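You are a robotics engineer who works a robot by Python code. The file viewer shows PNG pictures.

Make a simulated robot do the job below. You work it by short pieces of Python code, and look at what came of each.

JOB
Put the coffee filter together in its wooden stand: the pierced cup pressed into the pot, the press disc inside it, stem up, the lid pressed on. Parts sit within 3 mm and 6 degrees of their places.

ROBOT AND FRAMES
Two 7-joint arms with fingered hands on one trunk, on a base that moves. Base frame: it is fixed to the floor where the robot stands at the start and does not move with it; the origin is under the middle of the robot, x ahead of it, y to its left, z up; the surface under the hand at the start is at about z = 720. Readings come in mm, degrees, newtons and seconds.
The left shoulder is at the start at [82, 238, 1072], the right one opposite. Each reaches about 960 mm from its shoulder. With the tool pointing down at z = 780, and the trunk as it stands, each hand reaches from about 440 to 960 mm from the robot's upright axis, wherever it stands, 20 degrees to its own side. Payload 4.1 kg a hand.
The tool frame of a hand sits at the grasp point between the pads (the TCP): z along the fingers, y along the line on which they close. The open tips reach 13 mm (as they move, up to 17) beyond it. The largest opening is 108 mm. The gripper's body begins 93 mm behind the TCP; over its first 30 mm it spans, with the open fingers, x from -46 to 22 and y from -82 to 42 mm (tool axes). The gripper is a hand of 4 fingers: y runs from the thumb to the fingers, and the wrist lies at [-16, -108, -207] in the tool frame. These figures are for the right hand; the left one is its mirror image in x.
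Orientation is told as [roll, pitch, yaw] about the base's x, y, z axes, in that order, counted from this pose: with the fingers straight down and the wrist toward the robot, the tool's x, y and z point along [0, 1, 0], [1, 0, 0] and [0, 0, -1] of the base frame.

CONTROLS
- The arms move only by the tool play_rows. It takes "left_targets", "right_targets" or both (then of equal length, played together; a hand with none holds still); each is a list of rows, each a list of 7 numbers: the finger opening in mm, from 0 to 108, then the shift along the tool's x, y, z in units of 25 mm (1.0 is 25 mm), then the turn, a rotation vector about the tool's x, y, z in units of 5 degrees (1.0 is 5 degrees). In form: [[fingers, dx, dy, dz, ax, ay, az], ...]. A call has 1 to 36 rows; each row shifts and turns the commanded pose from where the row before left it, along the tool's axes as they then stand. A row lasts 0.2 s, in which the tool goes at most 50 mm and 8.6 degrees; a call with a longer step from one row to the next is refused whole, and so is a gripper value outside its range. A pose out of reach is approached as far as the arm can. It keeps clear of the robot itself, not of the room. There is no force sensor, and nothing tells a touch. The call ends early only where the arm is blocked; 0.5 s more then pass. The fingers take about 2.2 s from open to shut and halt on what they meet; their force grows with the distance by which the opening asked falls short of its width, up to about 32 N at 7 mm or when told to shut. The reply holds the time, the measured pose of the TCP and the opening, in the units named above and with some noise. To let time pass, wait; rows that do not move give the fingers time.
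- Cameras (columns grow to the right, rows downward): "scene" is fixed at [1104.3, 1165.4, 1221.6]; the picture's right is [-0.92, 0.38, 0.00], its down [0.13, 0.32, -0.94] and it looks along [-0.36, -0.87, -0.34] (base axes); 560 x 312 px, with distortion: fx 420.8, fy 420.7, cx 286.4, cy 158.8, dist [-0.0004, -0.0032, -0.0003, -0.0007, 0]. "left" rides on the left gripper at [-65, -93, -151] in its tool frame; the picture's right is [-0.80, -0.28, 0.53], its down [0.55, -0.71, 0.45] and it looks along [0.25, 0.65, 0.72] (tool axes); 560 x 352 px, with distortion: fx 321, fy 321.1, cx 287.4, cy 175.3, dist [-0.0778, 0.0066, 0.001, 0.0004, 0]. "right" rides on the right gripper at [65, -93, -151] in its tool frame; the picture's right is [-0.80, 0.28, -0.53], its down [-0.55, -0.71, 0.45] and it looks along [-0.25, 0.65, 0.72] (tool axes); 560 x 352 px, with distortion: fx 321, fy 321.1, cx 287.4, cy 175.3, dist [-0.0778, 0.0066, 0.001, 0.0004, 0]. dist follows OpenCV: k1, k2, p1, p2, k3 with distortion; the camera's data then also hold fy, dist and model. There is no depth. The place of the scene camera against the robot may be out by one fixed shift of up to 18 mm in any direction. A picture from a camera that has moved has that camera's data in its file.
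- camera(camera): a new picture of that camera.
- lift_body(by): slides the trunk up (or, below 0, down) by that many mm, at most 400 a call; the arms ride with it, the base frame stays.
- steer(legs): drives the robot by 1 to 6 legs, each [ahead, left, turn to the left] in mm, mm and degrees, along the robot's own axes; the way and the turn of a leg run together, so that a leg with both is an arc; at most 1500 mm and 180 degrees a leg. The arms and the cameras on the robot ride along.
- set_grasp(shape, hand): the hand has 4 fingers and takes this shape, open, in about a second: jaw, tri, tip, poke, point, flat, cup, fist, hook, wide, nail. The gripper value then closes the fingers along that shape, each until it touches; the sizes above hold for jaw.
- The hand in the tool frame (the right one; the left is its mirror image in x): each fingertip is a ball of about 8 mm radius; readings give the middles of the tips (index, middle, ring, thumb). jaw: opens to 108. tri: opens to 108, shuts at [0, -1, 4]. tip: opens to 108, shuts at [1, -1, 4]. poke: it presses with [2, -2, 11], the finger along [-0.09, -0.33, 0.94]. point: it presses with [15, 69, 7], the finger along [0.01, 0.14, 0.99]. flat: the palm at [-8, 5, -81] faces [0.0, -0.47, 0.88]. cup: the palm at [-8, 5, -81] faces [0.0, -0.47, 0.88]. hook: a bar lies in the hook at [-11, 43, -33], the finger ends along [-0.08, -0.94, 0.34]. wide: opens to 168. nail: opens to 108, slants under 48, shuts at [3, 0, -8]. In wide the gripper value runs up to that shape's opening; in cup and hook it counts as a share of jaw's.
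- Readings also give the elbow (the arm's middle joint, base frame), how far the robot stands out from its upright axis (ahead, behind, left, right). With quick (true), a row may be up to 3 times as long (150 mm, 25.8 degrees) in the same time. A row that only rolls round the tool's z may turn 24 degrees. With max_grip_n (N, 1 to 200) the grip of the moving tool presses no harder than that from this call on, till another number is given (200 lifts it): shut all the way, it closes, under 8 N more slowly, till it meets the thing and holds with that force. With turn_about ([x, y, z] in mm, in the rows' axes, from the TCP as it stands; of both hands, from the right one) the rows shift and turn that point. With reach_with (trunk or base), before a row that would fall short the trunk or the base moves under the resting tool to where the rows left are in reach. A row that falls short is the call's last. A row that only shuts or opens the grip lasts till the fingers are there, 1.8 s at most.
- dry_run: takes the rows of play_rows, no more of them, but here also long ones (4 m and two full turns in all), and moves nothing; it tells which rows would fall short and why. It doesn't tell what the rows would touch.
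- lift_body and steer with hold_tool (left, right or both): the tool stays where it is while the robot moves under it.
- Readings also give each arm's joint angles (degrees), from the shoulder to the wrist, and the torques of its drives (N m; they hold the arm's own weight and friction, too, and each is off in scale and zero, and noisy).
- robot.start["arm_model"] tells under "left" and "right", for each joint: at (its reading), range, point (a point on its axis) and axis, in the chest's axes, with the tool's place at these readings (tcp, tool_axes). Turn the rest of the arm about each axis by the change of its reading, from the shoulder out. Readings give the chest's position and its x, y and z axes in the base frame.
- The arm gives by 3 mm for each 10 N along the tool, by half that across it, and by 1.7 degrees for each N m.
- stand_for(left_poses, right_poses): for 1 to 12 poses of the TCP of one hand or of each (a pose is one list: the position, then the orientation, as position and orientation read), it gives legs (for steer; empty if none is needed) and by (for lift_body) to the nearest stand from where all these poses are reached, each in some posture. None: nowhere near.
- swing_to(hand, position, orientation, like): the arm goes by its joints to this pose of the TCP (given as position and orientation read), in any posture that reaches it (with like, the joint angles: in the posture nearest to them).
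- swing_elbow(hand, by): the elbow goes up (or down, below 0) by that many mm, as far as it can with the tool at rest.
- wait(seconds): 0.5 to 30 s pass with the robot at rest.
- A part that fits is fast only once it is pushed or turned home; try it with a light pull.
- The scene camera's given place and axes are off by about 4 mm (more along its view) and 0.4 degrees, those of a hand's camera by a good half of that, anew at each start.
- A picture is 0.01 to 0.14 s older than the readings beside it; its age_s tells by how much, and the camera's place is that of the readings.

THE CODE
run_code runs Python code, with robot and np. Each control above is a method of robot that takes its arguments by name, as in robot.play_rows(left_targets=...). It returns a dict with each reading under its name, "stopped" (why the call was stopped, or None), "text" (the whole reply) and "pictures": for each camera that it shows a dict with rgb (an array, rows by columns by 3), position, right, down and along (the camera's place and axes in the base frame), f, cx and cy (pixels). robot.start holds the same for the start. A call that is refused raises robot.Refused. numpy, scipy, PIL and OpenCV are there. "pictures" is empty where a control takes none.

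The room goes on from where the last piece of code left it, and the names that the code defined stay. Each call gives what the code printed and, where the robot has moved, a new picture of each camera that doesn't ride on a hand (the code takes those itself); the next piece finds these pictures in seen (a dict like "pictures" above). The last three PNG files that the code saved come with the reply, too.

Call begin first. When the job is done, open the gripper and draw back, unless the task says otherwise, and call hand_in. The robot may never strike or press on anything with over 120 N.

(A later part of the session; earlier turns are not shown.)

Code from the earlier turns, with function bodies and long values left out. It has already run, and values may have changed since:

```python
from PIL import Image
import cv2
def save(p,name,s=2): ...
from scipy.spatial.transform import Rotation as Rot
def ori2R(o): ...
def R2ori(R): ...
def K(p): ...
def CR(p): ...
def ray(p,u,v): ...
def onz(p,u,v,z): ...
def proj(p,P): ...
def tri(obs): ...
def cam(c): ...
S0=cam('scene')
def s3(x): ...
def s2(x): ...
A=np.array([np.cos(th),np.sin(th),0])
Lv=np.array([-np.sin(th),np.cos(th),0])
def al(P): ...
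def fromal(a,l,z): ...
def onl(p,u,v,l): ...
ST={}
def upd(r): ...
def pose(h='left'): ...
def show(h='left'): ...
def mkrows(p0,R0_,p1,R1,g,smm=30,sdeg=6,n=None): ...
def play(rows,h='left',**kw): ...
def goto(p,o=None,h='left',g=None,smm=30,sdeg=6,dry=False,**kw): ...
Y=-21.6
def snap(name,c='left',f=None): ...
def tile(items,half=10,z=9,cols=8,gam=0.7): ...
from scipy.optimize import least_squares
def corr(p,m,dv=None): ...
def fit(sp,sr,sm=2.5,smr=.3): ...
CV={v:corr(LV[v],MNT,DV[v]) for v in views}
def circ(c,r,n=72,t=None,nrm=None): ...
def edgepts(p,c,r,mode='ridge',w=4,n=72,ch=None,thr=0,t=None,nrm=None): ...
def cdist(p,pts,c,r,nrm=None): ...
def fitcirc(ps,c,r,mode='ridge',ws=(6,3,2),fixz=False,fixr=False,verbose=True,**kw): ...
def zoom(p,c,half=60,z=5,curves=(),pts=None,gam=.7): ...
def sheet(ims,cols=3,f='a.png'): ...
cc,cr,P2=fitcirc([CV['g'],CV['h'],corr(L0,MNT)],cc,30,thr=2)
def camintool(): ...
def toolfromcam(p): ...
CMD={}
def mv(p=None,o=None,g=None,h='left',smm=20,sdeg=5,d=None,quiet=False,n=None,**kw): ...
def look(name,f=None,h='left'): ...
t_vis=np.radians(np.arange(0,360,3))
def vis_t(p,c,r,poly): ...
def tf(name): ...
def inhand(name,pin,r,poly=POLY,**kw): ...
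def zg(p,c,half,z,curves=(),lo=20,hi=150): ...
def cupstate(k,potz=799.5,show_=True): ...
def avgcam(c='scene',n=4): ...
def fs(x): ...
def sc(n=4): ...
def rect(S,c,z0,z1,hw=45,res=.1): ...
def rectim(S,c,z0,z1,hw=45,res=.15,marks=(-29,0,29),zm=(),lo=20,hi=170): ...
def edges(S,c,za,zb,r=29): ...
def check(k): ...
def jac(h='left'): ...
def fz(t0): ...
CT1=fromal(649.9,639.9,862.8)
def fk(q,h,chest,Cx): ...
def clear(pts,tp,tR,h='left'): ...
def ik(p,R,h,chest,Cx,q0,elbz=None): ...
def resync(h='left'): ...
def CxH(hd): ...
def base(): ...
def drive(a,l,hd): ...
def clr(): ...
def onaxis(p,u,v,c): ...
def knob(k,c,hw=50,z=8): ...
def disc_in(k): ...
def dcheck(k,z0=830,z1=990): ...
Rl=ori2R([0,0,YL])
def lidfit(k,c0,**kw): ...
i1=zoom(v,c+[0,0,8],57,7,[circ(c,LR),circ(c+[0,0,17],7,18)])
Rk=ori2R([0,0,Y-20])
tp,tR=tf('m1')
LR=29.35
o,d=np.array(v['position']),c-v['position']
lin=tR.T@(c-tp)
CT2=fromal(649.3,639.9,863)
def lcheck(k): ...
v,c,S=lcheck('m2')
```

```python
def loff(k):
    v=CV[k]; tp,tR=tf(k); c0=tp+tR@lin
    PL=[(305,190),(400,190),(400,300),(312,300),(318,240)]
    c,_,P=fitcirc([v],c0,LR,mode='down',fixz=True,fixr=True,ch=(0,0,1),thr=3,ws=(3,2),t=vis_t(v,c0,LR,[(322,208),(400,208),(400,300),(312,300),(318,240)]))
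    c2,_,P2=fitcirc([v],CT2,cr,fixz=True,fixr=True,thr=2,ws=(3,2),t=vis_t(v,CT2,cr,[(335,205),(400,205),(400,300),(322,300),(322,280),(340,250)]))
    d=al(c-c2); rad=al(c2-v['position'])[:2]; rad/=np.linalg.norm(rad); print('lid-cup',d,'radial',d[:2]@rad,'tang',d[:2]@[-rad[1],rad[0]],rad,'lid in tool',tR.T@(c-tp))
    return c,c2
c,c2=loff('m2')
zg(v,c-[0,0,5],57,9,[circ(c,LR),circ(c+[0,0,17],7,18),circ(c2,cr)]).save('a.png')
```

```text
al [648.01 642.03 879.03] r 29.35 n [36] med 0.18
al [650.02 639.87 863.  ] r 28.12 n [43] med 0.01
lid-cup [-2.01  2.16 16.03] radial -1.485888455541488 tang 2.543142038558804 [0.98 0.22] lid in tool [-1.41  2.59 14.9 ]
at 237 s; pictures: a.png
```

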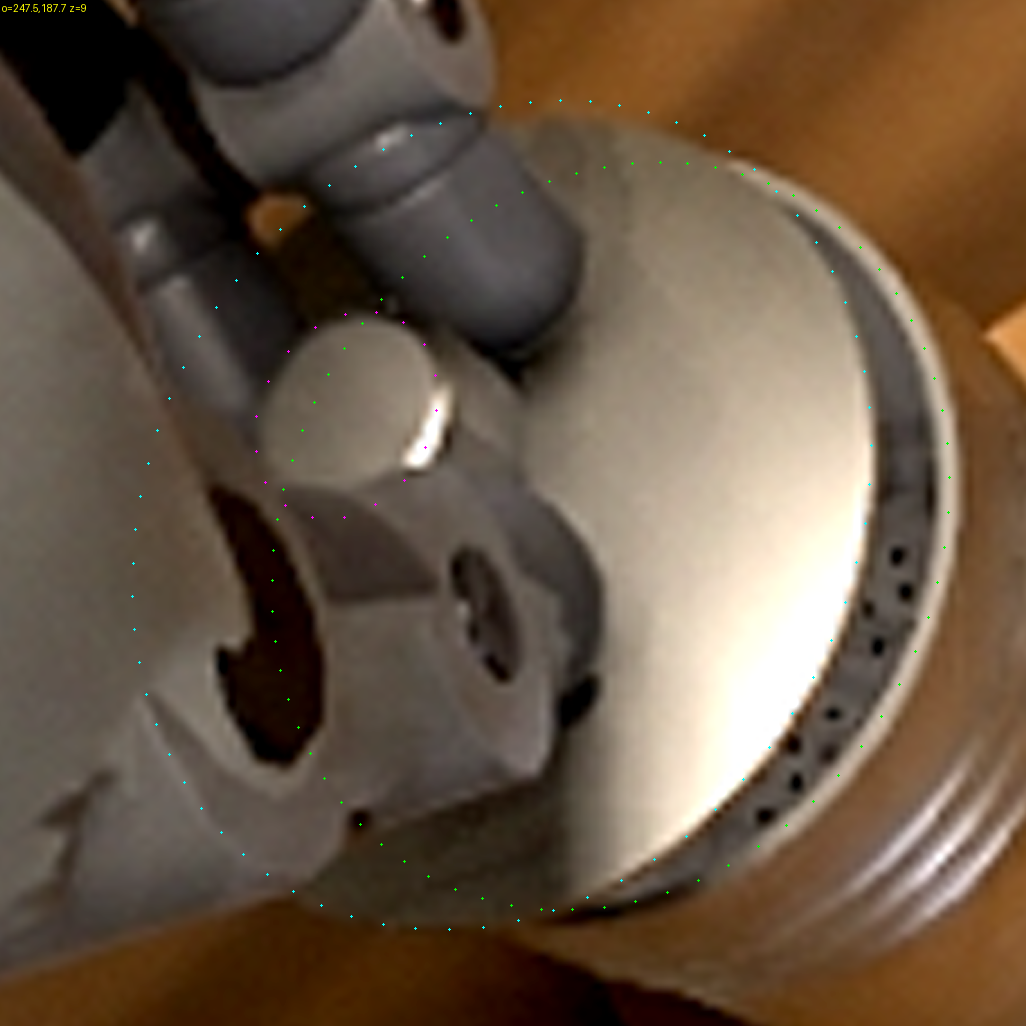

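```python
ims=[]
for k in ('l6','m1','m2'):
    tp,tR=tf(k); c0=tp+tR@lin; v=CV[k]; ims.append(zg(v,(302,245),52,5,[circ(c0,LR),circ(c0+[0,0,17],7,18)],lo=20,hi=130))
for k in ('l6','m1','m2'):
    q=dict(CV[k]); g=q['rgb'].astype(float); rr=np.clip((g[...,2]/(g[...,0]+1)-.3)/.7*255,0,255); q['rgb']=np.repeat(rr[...,None],3,2).astype(np.uint8)
    tp,tR=tf(k); c0=tp+tR@lin; ims.append(zoom(q,(302,245),52,5,[circ(c0,LR)],gam=1))
sheet(ims)
```

```text
at 237 s; pictures: a.png
```

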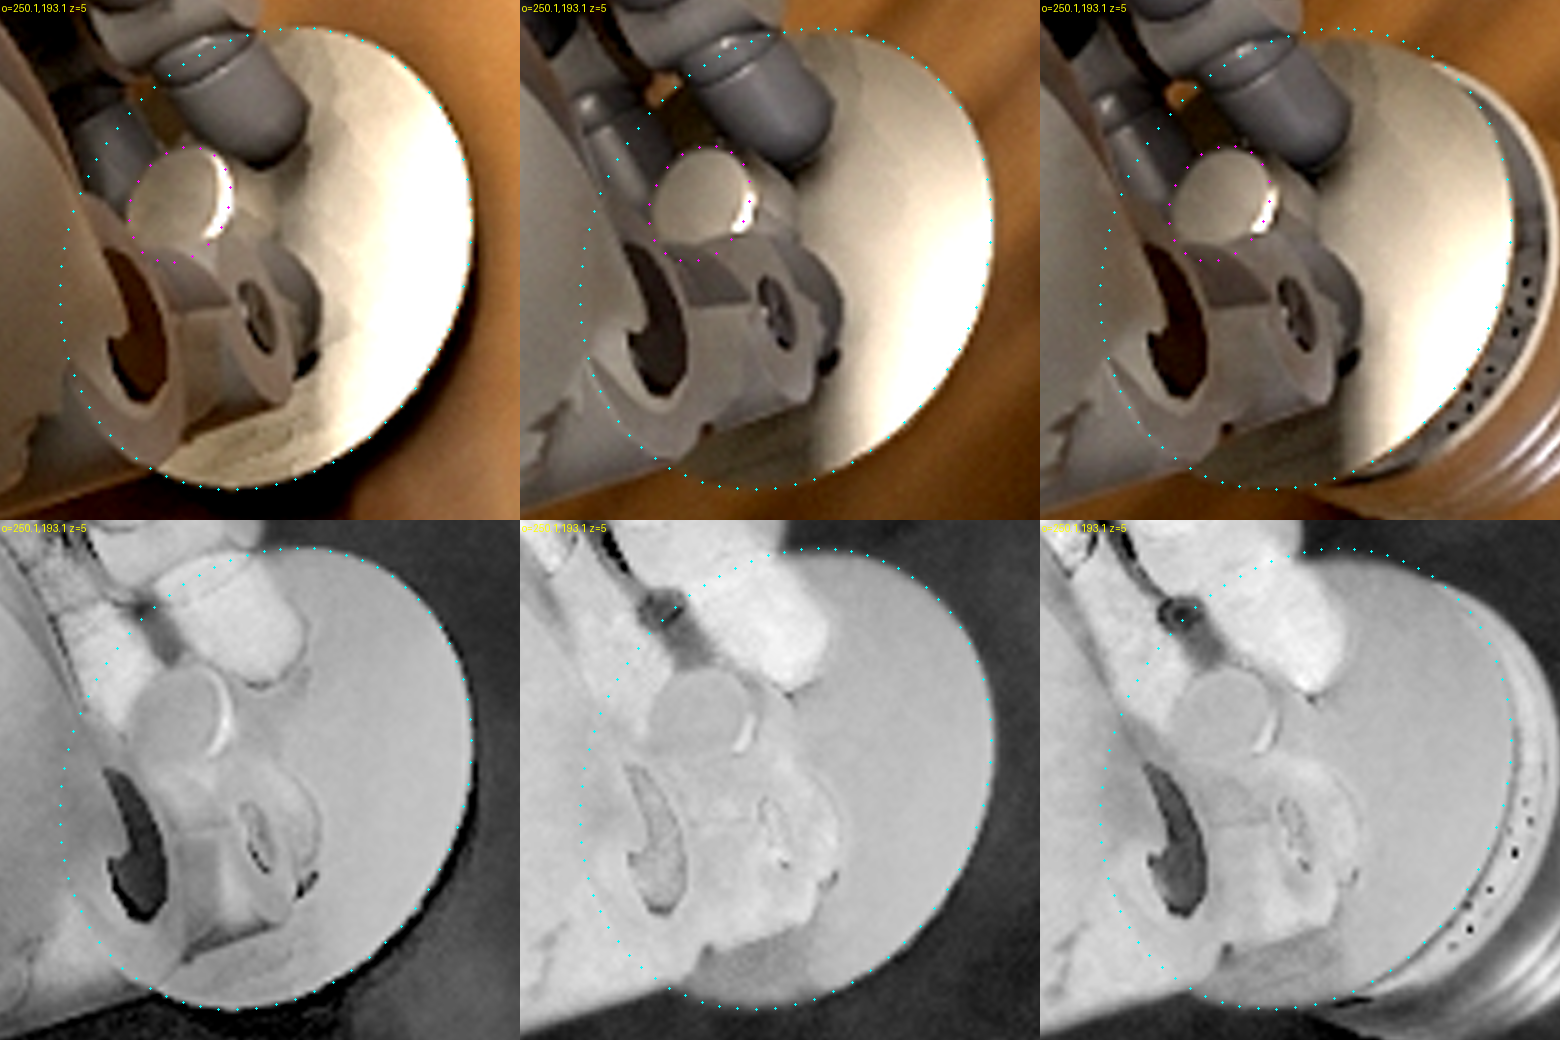

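```python
def ratio(v):
    q=dict(v); g=v['rgb'].astype(float); rr=np.clip((g[...,2]/(g[...,0]+1)-.3)/.7*255,0,255); q['rgb']=np.repeat(rr[...,None],3,2); return q
def inpoly(U,poly): return np.array([cv2.pointPolygonTest(np.array(poly,np.float32),(float(u[0]),float(u[1])),False)>0 for u in U],bool)
def lid5(k,polys,c0=None):
    v=CV[k]; tp,tR=tf(k); c=tp+tR@lin if c0 is None else c0; x=np.r_[c,0,0]
    nr=lambda x:(lambda n:n/np.linalg.norm(n))(np.array([0,0,1.])+A*np.radians(x[3])+Lv*np.radians(x[4]))
    for w in (4,2.5,1.5):
        P=[]
        for poly,rat in polys:
            U=proj(v,circ(x[:3],LR,t=t_vis,nrm=nr(x))); t=t_vis[inpoly(U,poly)]
            P.append(edgepts(ratio(v) if rat else v,x[:3],LR,'down',w,ch=(0,0,1),thr=3,t=t,nrm=nr(x)))
        P=np.vstack(P)
        so=least_squares(lambda x:np.r_[cdist(v,P,x[:3],LR,nr(x))],x,loss='soft_l1',f_scale=.3,diff_step=None,x_scale=1.0); x=so.x
    cov=np.linalg.inv(so.jac.T@so.jac)*.2**2
    print(k,'al',al(x[:3]),'normal lean a,l',x[3:],'in tool',tR.T@(x[:3]-tp),'n',len(P),'med',np.median(abs(so.fun)).round(2),'sd',np.sqrt(np.diag(cov)))
    return x[:3],nr(x),P
full=[([(304,180),(400,180),(400,310),(284,310),(284,280),(318,240)],True)]
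c_l6,n_,P=lid5('l6',[([(304,180),(400,180),(400,310),(284,310),(284,280),(318,240)],False)])
c_m1,n_,P=lid5('m1',full)
c,n_,P=lid5('m2',[([(304,180),(326,180),(326,215),(304,215)],True),([(334,213),(400,213),(400,300),(312,300),(318,240)],False),([(283,280),(303,280),(303,300),(283,300)],True)])
print(al(c-c2))
zoom(CV['m2'],c,57,9,[circ(c,LR,nrm=n_),circ(c+n_*17,7,18,nrm=n_),circ(c2,cr)],pts=P).save('a.png')
```

```text
l6 al [799.39 316.57 726.8 ] normal lean a,l [-0.06 -0.07] in tool [-1.29  2.96 15.01] n 63 med 0.02 sd [0.05 0.12 0.31 0.48 0.23]
m1 al [662.56 700.07 906.93] normal lean a,l [-0.16 -0.32] in tool [-0.89  3.84 17.85] n 64 med 0.1 sd [0.15 0.06 0.37 0.39 0.43]
m2 al [648.78 642.64 877.46] normal lean a,l [ 0.53 -3.39] in tool [-0.57  3.1  16.47] n 56 med 0.1 sd [0.19 0.07 0.43 0.33 0.49]
[-1.24  2.77 14.46]
at 237 s; pictures: a.png
```

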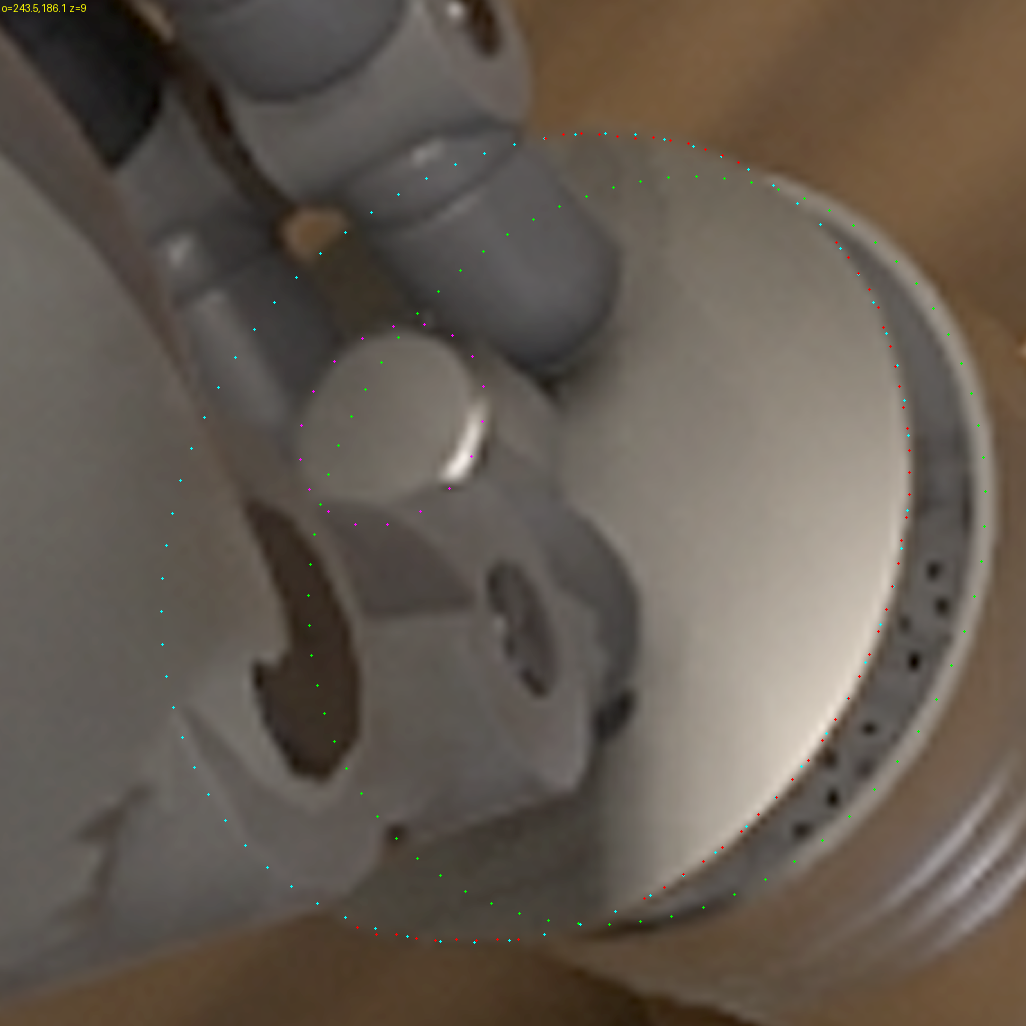

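```python
def align(c,n_,k,d):
    tp,tR=tf(k); li=tR.T@(c-tp); p0,Rc=CMD['left']; L0_=p0+Rc@li+fromal(*d)
    ax=np.cross(n_,[0,0,1.]); Rn=Rot.from_rotvec(ax).as_matrix()@Rc
    mv(L0_-Rn@li,Rn,smm=2,sdeg=1); return li
PM=[([(304,180),(324,180),(324,215),(304,215)],True),([(334,213),(400,213),(400,300),(312,300),(318,240)],False),([(283,280),(300,280),(300,300),(283,300)],True)]
def lcheck2(k):
    v=look(k); c,n_,P=lid5(k,PM)
    c2,_,P2=fitcirc([v],CT2,cr,fixz=True,fixr=True,thr=2,ws=(3,2),t=vis_t(v,CT2,cr,[(335,205),(400,205),(400,300),(322,300),(322,280),(340,250)]))
    print('lid-cup',al(c-c2)); S=sc()
    sheet([zoom(v,c,57,7,[circ(c,LR,nrm=n_),circ(c+n_*17,7,18,nrm=n_),circ(c2,cr)]),rectim(S,CT2,825,925,res=.125,hw=45)])
    print(ST['left_fingertips'],ST['left_opening'],ST['left_joint torques'])
    return c,n_,c2
lin=align(c,n_,'m2',(0.7,-2.8,-1.5))
c,n_,c2=lcheck2('m3')
```

```text
cmd [647.89 640.25 890.25] err [-0.63  1.37  1.65  0.55  0.07 -0.03] open 11.0
 camerr [ 0.34  1.42  1.86  0.39 -0.14 -0.05]
m3 al [650.82 639.33 876.49] normal lean a,l [-0.31 -0.64] in tool [-0.6   2.79 15.74] n 48 med 0.08 sd [0.19 0.09 0.44 0.42 0.52]
al [650.72 639.62 863.  ] r 28.12 n [39] med 0.09
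lid-cup [ 0.1  -0.29 13.49]
[[-9.3, 13.9, 4.3], [9.7, 12.9, 2.8], [26.2, -4.4, -70.9], [-0.6, -10.3, 2.1]] 11.0 [12.36, 11.86, 6.91, 8.33, -1.65, 0.5, -0.02]
at 239 s; pictures: scene, a.png
```

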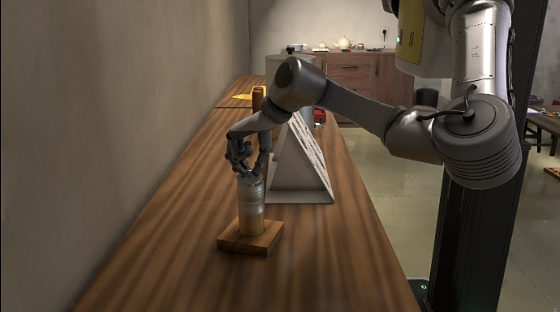

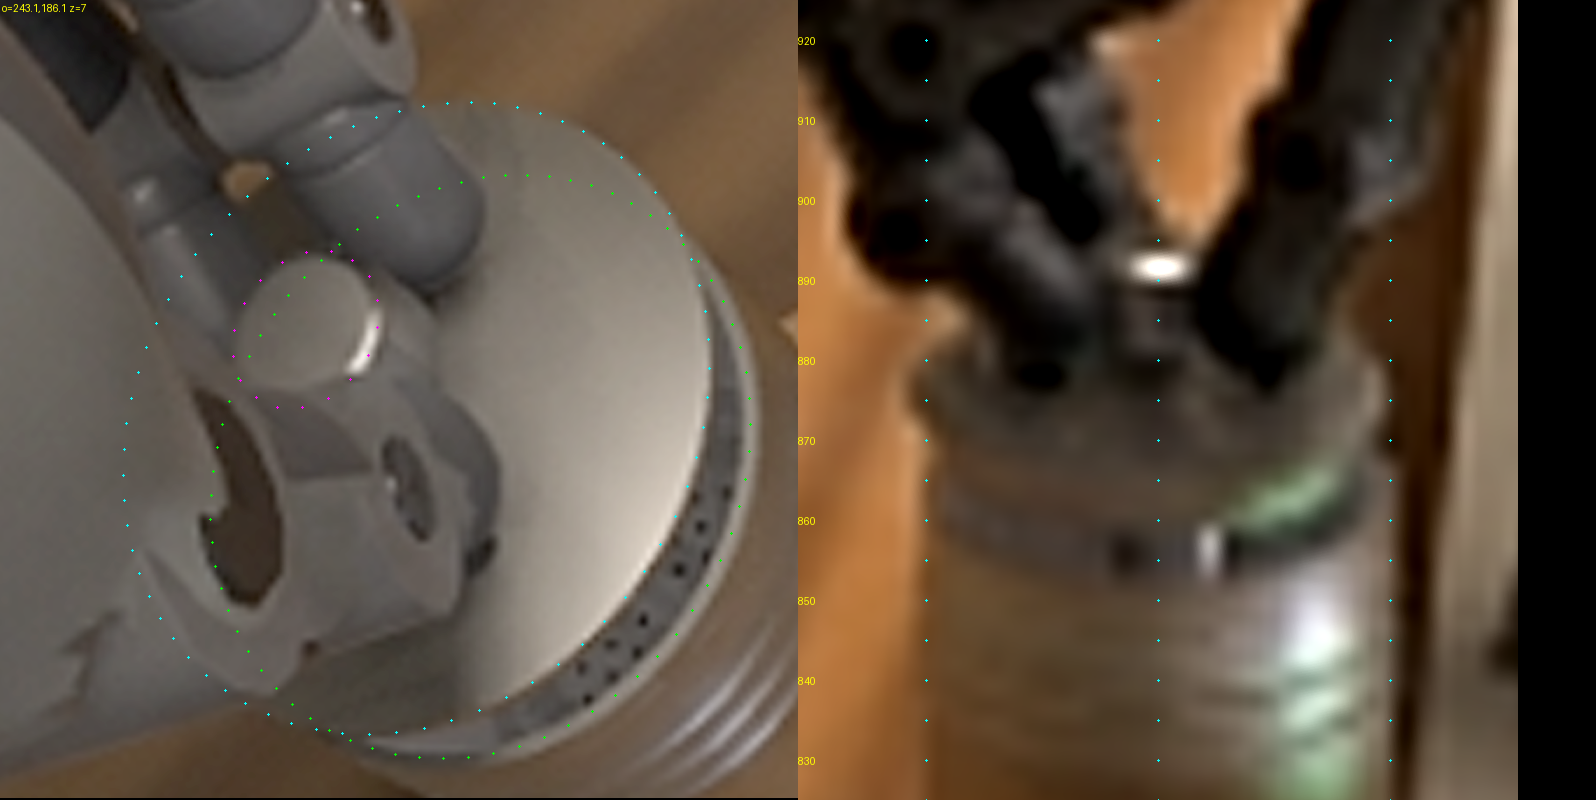

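```python
T0=np.array(ST['left_joint torques'])
mv(d=(-.6,.1,-9),smm=1.5); upd(robot.wait(seconds=.5)); print('F',fz(T0))
c,n_,c2=lcheck2('m4')
```

```text
cmd [647.29 640.35 881.25] err [-1.44  2.65  1.25  0.52 -0.03  0.07] open 10.3
F -0.06075480101725532
 camerr [-1.41  2.54  0.33  0.38 -0.08  0.03]
m4 al [648.51 640.13 864.81] normal lean a,l [1.82 0.97] in tool [-0.94  2.95 16.92] n 52 med 0.1 sd [0.18 0.09 0.41 0.35 0.5 ]
al [649.41 639.89 863.  ] r 28.12 n [32] med 0.2
lid-cup [-0.91  0.24  1.81]
[[-10.0, 13.4, 3.5], [10.1, 13.6, 3.8], [26.2, -4.4, -70.9], [-0.7, -9.8, 1.8]] 10.5 [12.9, 11.96, 7.1, 8.01, -1.6, 0.51, -0.05]
at 242 s; pictures: scene, a.png
```

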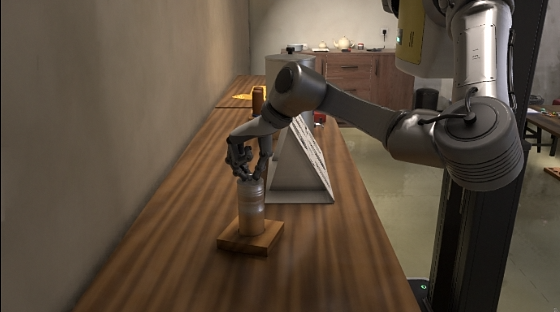

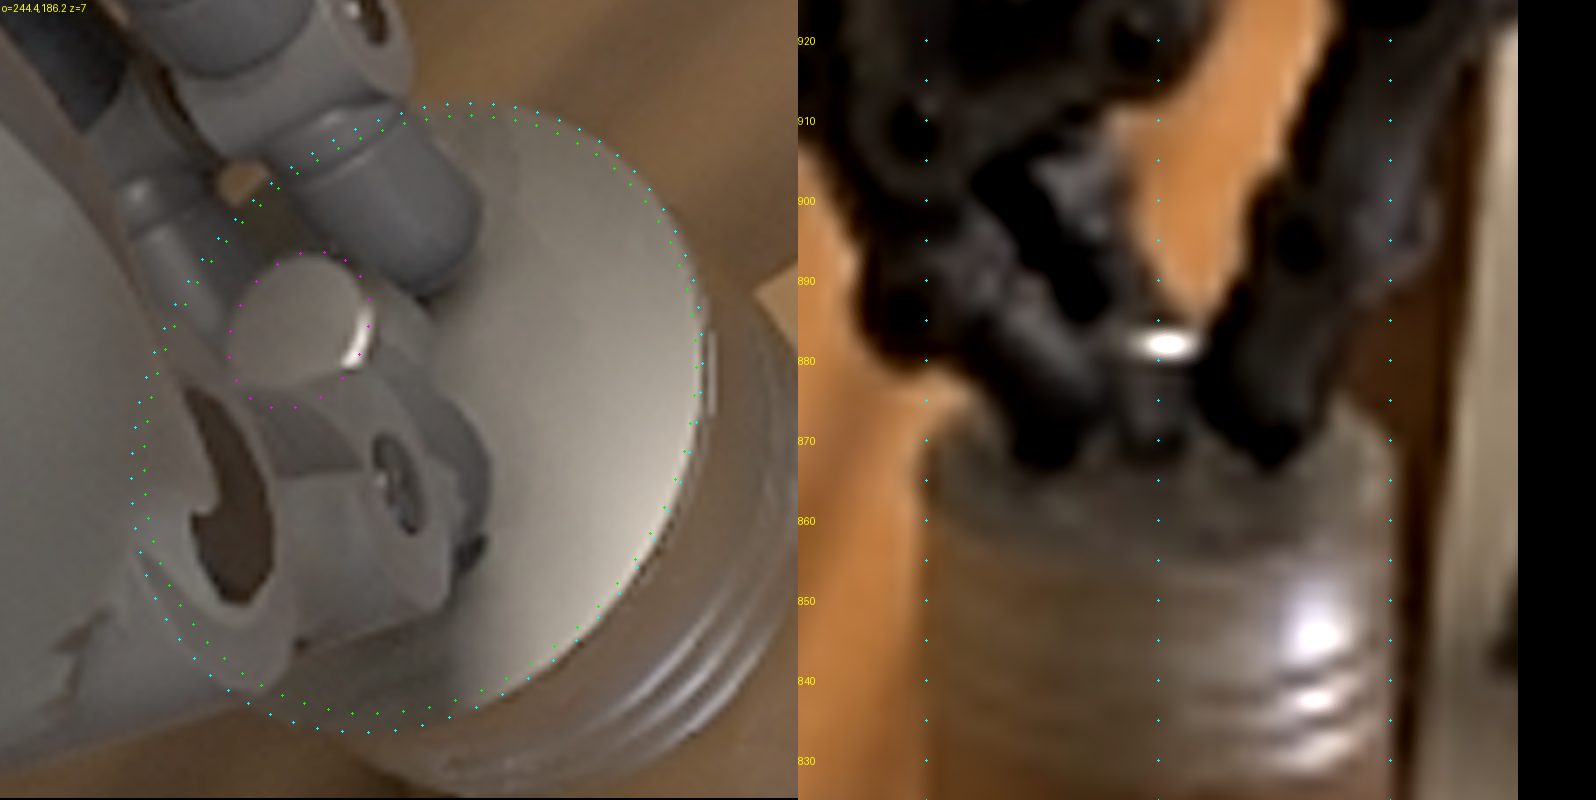

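```python
for i in range(9):
    mv(d=(0,0,-2),smm=1); upd(robot.wait(seconds=.5)); f_=fz(T0); print('  z',ST['left_position'][2],'F',round(f_,1),ST['left_fingertips'][:2],ST['left_fingertips'][3])
    if f_>19: break
c,n_,c2=lcheck2('m5')
```

```text
cmd [647.29 640.35 879.25] err [ 0.38  2.94  1.35  0.39 -0.09 -0.03] open 10.9
  z 880.6 F 2.7 [[-10.0, 13.4, 3.5], [10.1, 13.6, 3.8]] [-0.7, -9.8, 1.8]
cmd [647.29 640.35 877.25] err [ 0.44  3.07  3.15  0.39 -0.09 -0.03] open 11.0
  z 880.3 F 5.9 [[-10.0, 13.4, 3.5], [10.1, 13.6, 3.8]] [-0.7, -9.8, 1.8]
cmd [647.29 640.35 875.25] err [ 0.62  2.61  4.85  0.3  -0.05 -0.03] open 11.7
  z 880.1 F 11.2 [[-10.0, 13.4, 3.5], [10.1, 13.6, 3.8]] [-0.7, -9.8, 1.8]
cmd [647.29 640.35 873.25] err [ 1.27  0.71  5.95  0.33  0.04 -0.04] open 13.0
  z 879.1 F 12.0 [[-8.3, 12.6, 4.0], [10.1, 13.6, 3.8]] [-0.7, -9.8, 1.8]
cmd [647.29 640.35 871.25] err [ 1.17  0.68  8.05  0.33  0.04 -0.14] open 11.9
  z 879.3 F 16.0 [[-8.3, 12.6, 4.0], [10.1, 13.6, 3.8]] [-0.7, -9.8, 1.8]
cmd [647.29 640.35 869.25] err [ 1.19  0.9   9.95  0.26 -0.15 -0.13] open 11.9
  z 879.2 F 19.8 [[-8.3, 12.6, 4.0], [10.1, 13.6, 3.8]] [-0.7, -9.8, 1.8]
 camerr [ 0.03  0.91 12.47  0.25 -0.33 -0.12]
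m5 al [650.13 638.68 866.92] normal lean a,l [ 0.63 -0.46] in tool [-0.77  3.04 14.96] n 50 med 0.08 sd [0.24 0.12 0.52 0.38 0.52]
al [651.83 638.29 863.  ] r 28.12 n [31] med 0.16
lid-cup [-1.7   0.39  3.92]
[[-8.3, 12.6, 4.0], [10.1, 13.6, 3.8], [26.2, -4.4, -70.9], [-0.7, -9.8, 1.8]] 11.9 [3.5, 11.03, 0.43, -0.55, 0.7, -0.83, -0.27]
at 249 s; pictures: scene, a.png
```

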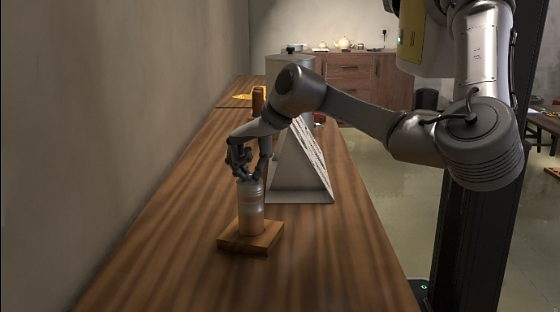

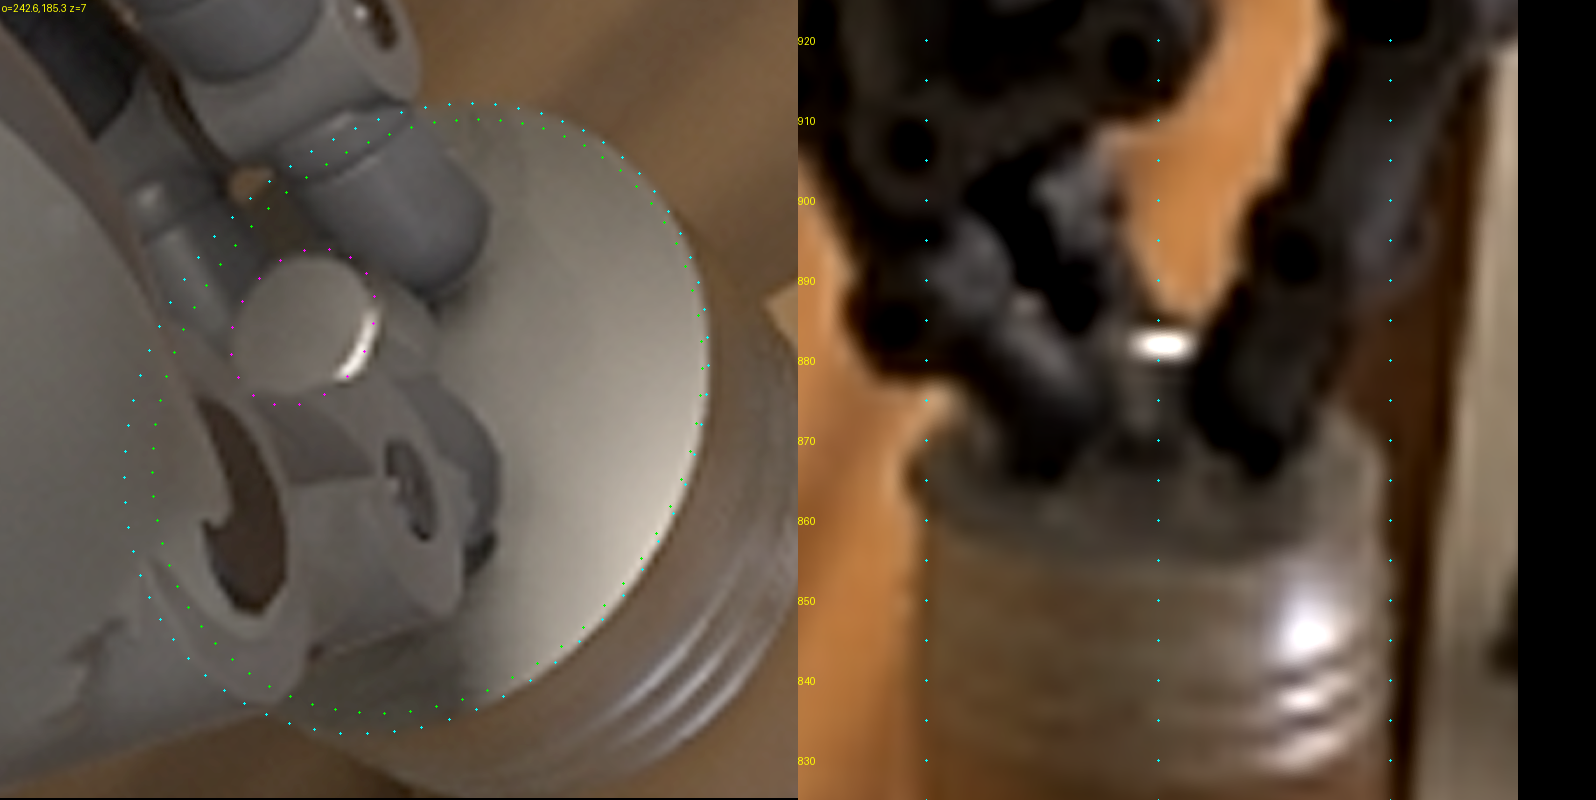

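```python
Sa=sc(6)
for i in range(3):
    mv(d=(0,0,-2),smm=1); upd(robot.wait(seconds=.5)); f_=fz(T0); print('  z',ST['left_position'][2],'F',round(f_,1),ST['left_fingertips'][:2],ST['left_fingertips'][3])
    if f_>26: break
Sb=sc(6)
p=CMD['left'][0].copy(); p[2]=878.5; mv(p,smm=3); upd(robot.wait(seconds=.5)); print('F',fz(T0)); Sc=sc(6)
mv(d=(0,0,6),smm=1.5); upd(robot.wait(seconds=.5)); print('F',fz(T0),ST['left_fingertips']); Sd=sc(6)
sheet([rectim(s_,CT2,730,910,res=.2,hw=40) for s_ in(Sa,Sb,Sc,Sd)],cols=4)
```

```text
cmd [647.29 640.35 867.25] err [ 1.34  0.53 11.95  0.23 -0.24 -0.13] open 11.9
  z 879.1 F 21.9 [[-8.3, 12.6, 4.0], [10.1, 13.6, 3.8]] [-0.8, -7.9, 1.9]
cmd [647.29 640.35 865.25] err [ 1.62  0.64 13.85  0.23 -0.24 -0.23] open 12.0
  z 879.0 F 26.0 [[-8.3, 12.6, 4.0], [10.1, 13.6, 3.8]] [-0.8, -7.9, 1.9]
cmd [647.29 640.35 878.5 ] err [ 1.4   2.27  2.2   0.33  0.04 -0.04] open 11.3
F 3.258816327043938
cmd [647.29 640.35 884.5 ] err [ 0.34  3.04 -1.    0.46  0.1  -0.03] open 11.6
F -2.244065654131384 [[-8.3, 12.6, 4.0], [10.1, 13.7, 4.4], [26.2, -4.4, -70.9], [-1.8, -9.9, 2.0]]
at 255 s; pictures: scene, a.png
```

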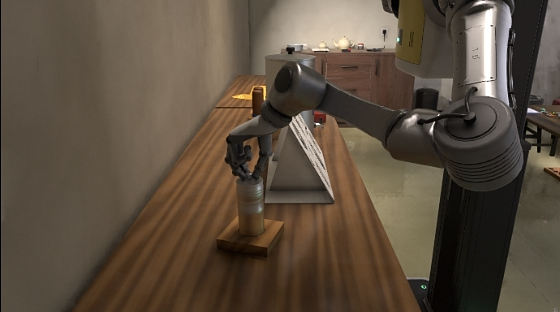

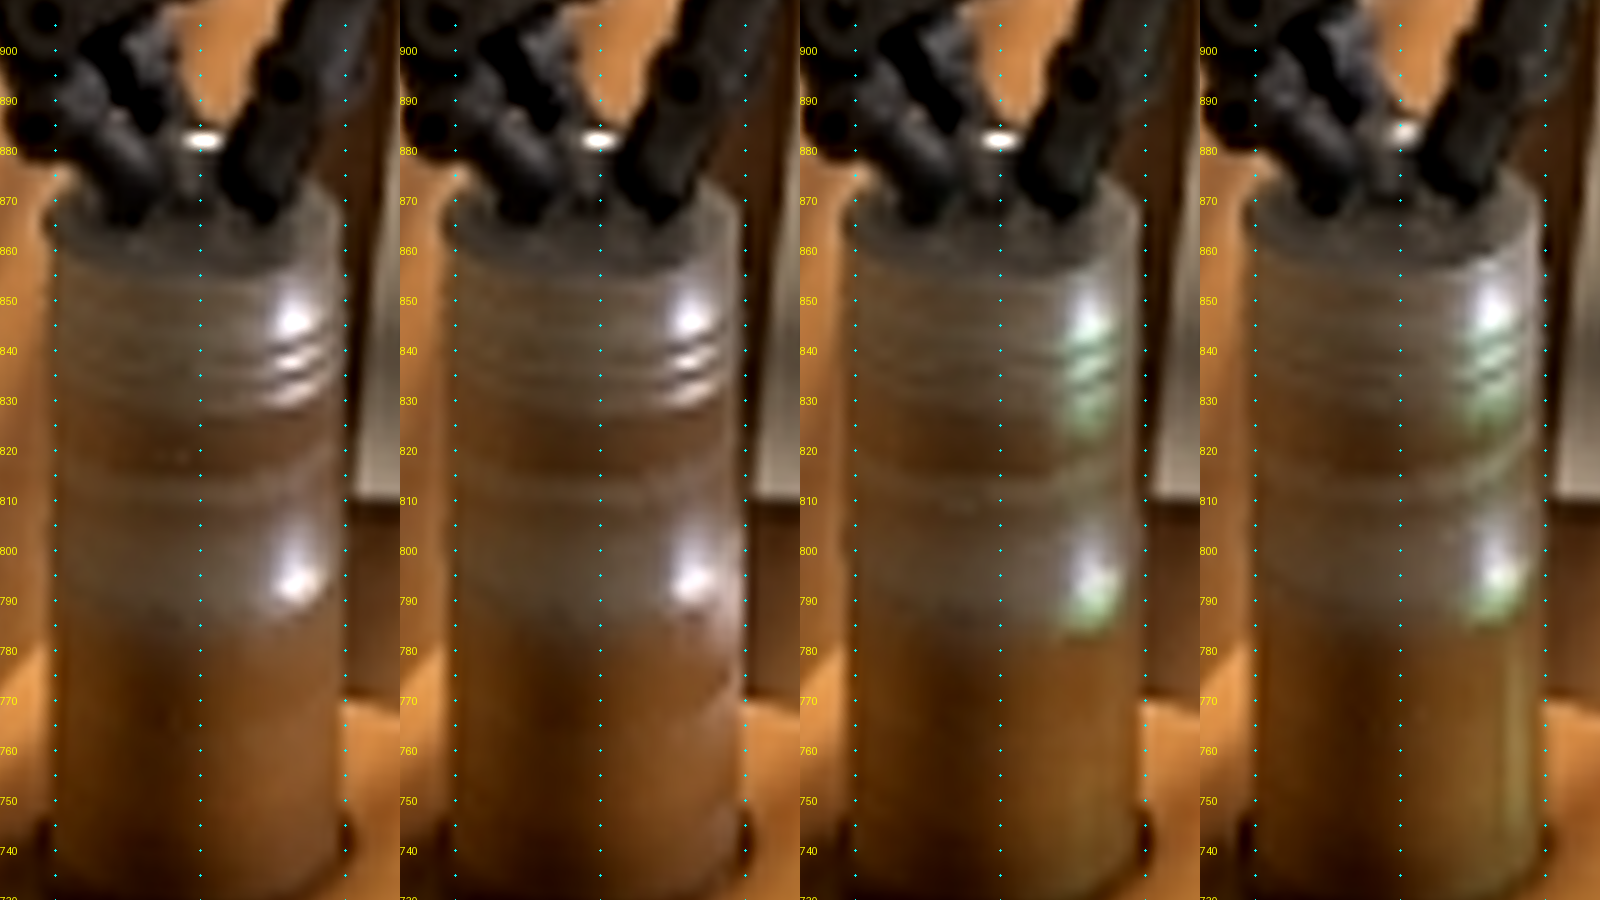

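```python
mv(d=(0,0,-6),smm=1.5); upd(robot.wait(seconds=.5)); print('F',fz(T0))
mv(d=(0,0,1),smm=1)
mv(g=20,n=2); mv(g=34,d=(0,0,3),n=3); mv(d=(0,0,60),smm=12)
mv(fromal(670,700,940),[0,0,Y-15],g=80,smm=20); v1=look('f1')
mv(fromal(660,690,930),[0,0,Y-65],smm=20); v2=look('f2')
S=sc(6)
allp=[([(0,0),(560,0),(560,352),(0,352)],False)]
LT=CT2+[0,0,1.5]
res=[lid5(k,allp,c0=LT) for k in('f1','f2')]
for za,zb in((760,775),(775,795),(825,835),(835,845)): print('  ',za,zb,edges(S,CT2,za,zb))
sheet([zoom(CV[k],LT-[0,0,50],75,4,[circ(r_[0],LR,nrm=r_[1])]) for k,r_ in zip(('f1','f2'),res)]+[rectim(S,CT2,715,895,res=.2,hw=60)])
```

```text
cmd [647.29 640.35 878.5 ] err [ 0.3   2.05  2.4   0.3  -0.05 -0.03] open 11.9
F 4.540538849360304
cmd [647.29 640.35 879.5 ] err [ 0.1   1.76  1.4   0.42  0.01 -0.03] open 11.9
cmd [647.29 640.35 879.5 ] err [ 0.58  1.63  1.4   0.42  0.01 -0.03] open 21.3
cmd [647.29 640.35 882.5 ] err [-0.27  2.69  0.    0.42  0.01 -0.03] open 36.0
cmd [647.29 640.35 942.5 ] err [-0.49  3.24 -0.7   0.42  0.01 -0.03] open 35.2
cmd [670. 700. 940.] err [ 0.48  2.77 -1.8   0.05  0.19  0.1 ] open 80.9
 camerr [-0.63  1.32 -1.42  0.16  0.08  0.22]
cmd [660. 690. 930.] err [ 0.12  2.54  0.5   0.22 -0.01  0.3 ] open 81.4
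 camerr [-0.43  2.46 -0.01  0.06 -0.07  0.35]
f1 al [648.87 638.6  865.09] normal lean a,l [-0.66 -0.33] in tool [-66.04  -3.67  73.35] n 117 med 0.08 sd [0.06 0.04 0.19 0.2  0.19]
f2 al [647.82 641.81 866.2 ] normal lean a,l [-0.32 -0.26] in tool [-32.4   40.77  63.72] n 120 med 0.09 sd [0.05 0.12 0.2  0.15 0.15]
   760 775 [-29.9  28.9  -0.5  58.8]
   775 795 [-29.7   28.8   -0.45  58.5 ]
   825 835 [-29.2  29.2   0.   58.4]
   835 845 [-30.   29.4  -0.3  59.4]
at 266 s; pictures: scene, a.png
```

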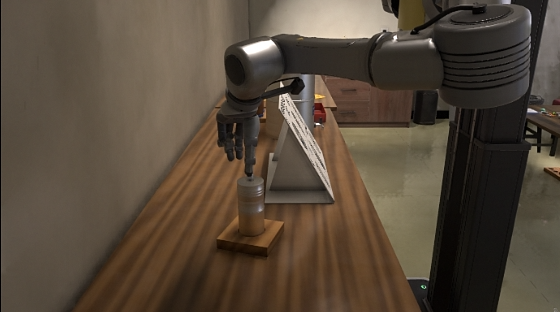

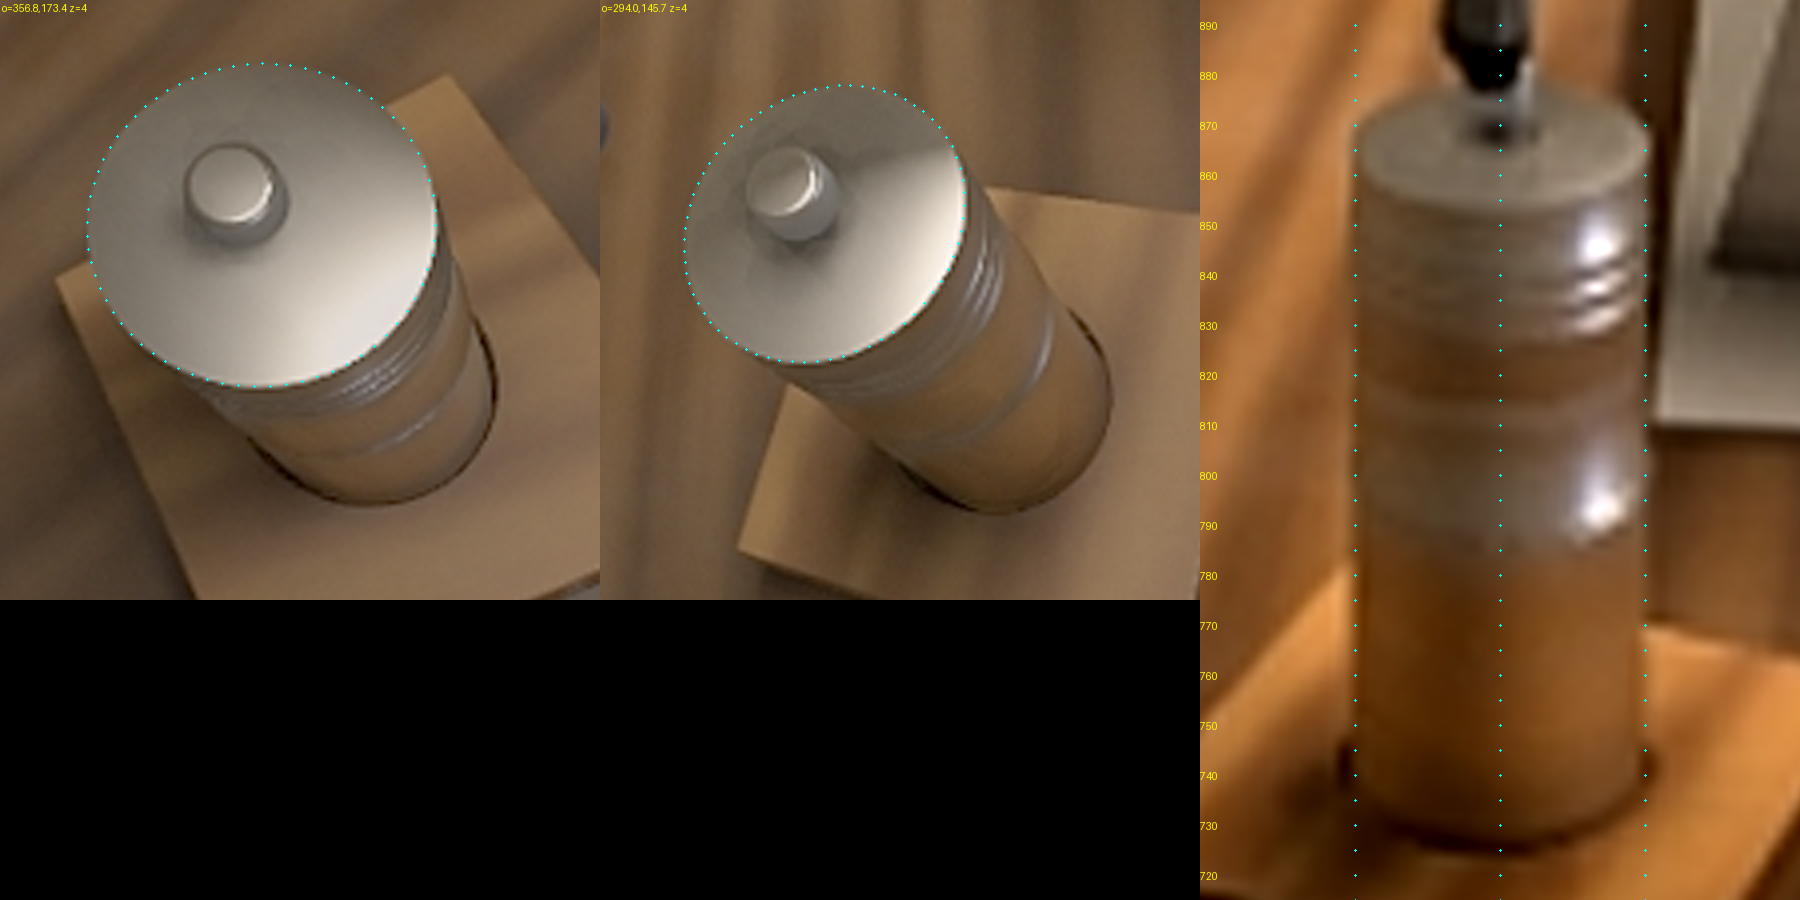

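```python
mv(fromal(620,720,1060),[0,0,Y-40],g=108,smm=25)
upd(robot.steer(legs=[[-160,0,0]])); upd(robot.wait(seconds=2)); show(); show('right')
S=sc(4)
a=Image.fromarray(S0['rgb']).crop((150,40,370,270)).resize((880,920),Image.BICUBIC); b=Image.fromarray(S['rgb']).crop((150,40,370,270)).resize((880,920),Image.BICUBIC)
sheet([a,b]); save(cam('left'),'b.png')
```

```text
cmd [ 620.  720. 1060.] err [ 3.56  2.38 -0.8   0.15 -0.13  0.2 ] open 104.7
left [ 695.   498.6 1058.8] al [ 462.65  719.43 1058.8 ] [0.2, 0.1, -61.6] open 104.7 q [23.4, 94.9, -26.3, 140.2, 78.6, -47.7, 19.9] elb [ 121.44 1012.4  1292.6 ] base [125.4, 377.4, -21.2] chest [128.8, 378.5, 1254.5]
right [ 331.5 -159.3 1279.9] al [ 366.86  -26.08 1279.9 ] [0.1, -0.1, -21.9] open 107.5 q [70.8, 131.3, -53.2, 121.5, -66.3, 62.1, -163.0] elb [ -52.19 -159.94 1433.  ] base [125.4, 377.4, -21.2] chest [128.8, 378.5, 1254.5]
at 272 s; pictures: scene, a.png, b.png
```

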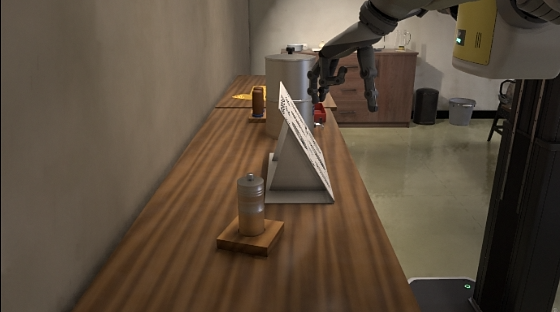

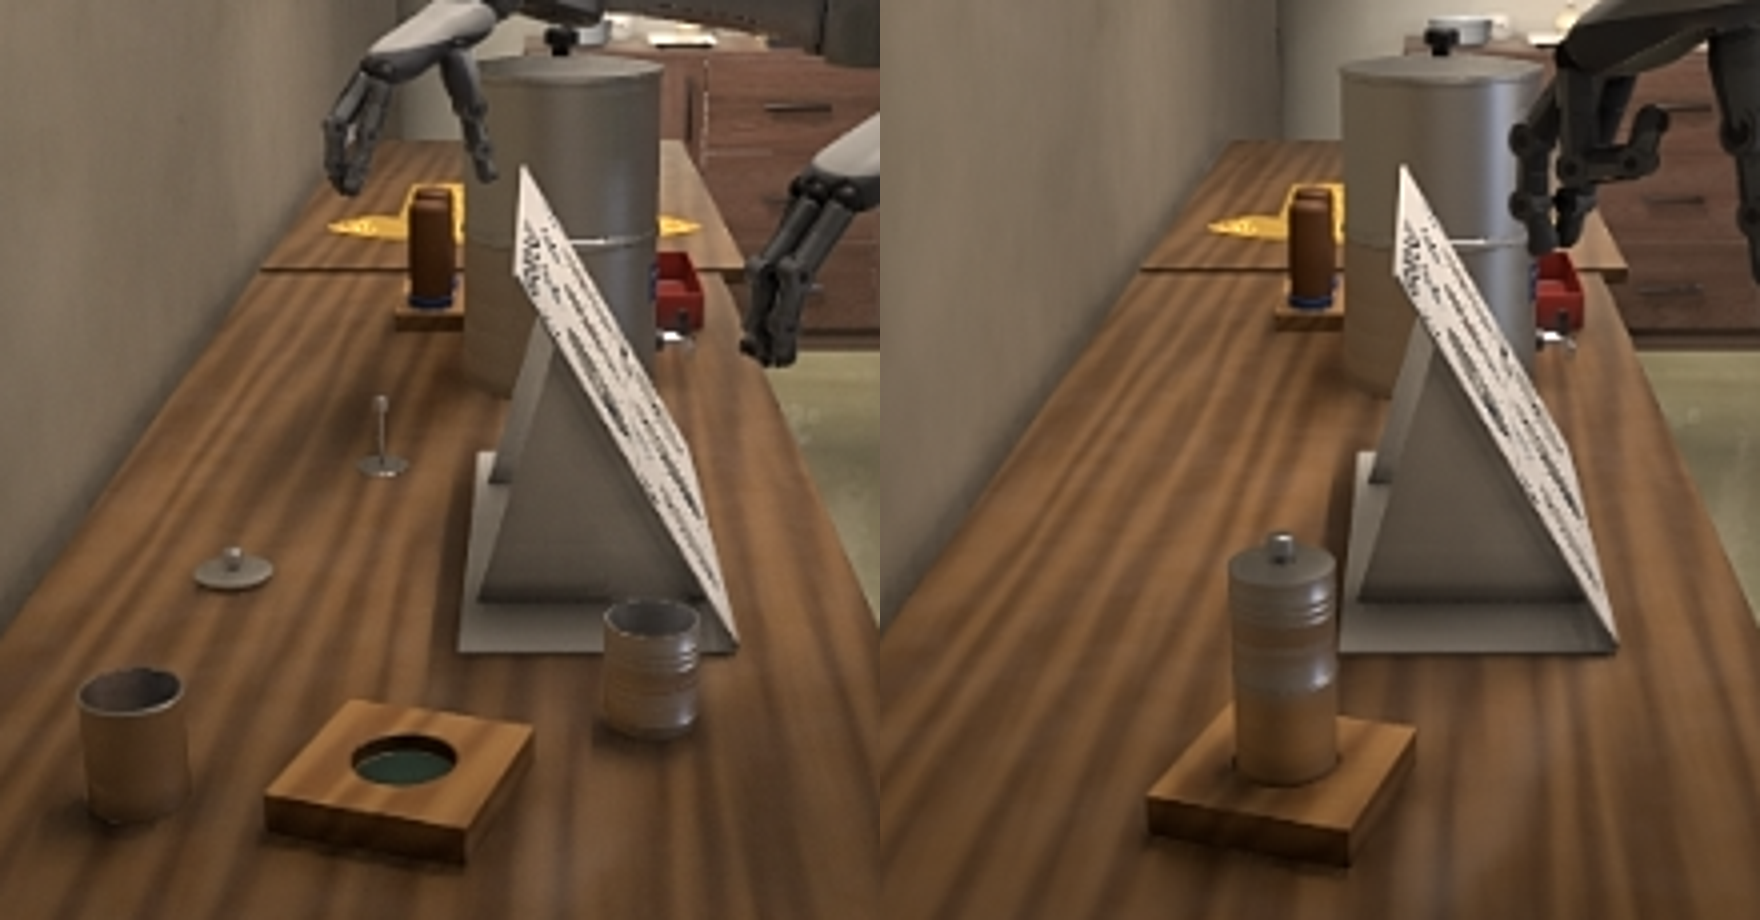

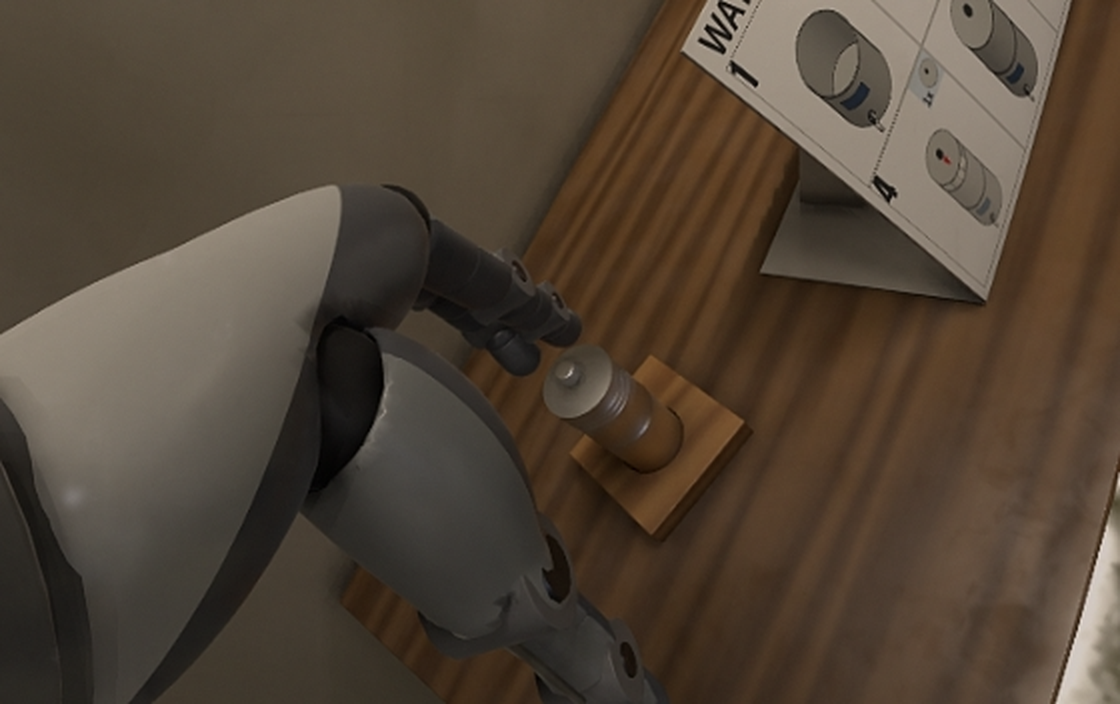

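Request:
hand_in()

```text
Handed in.
```

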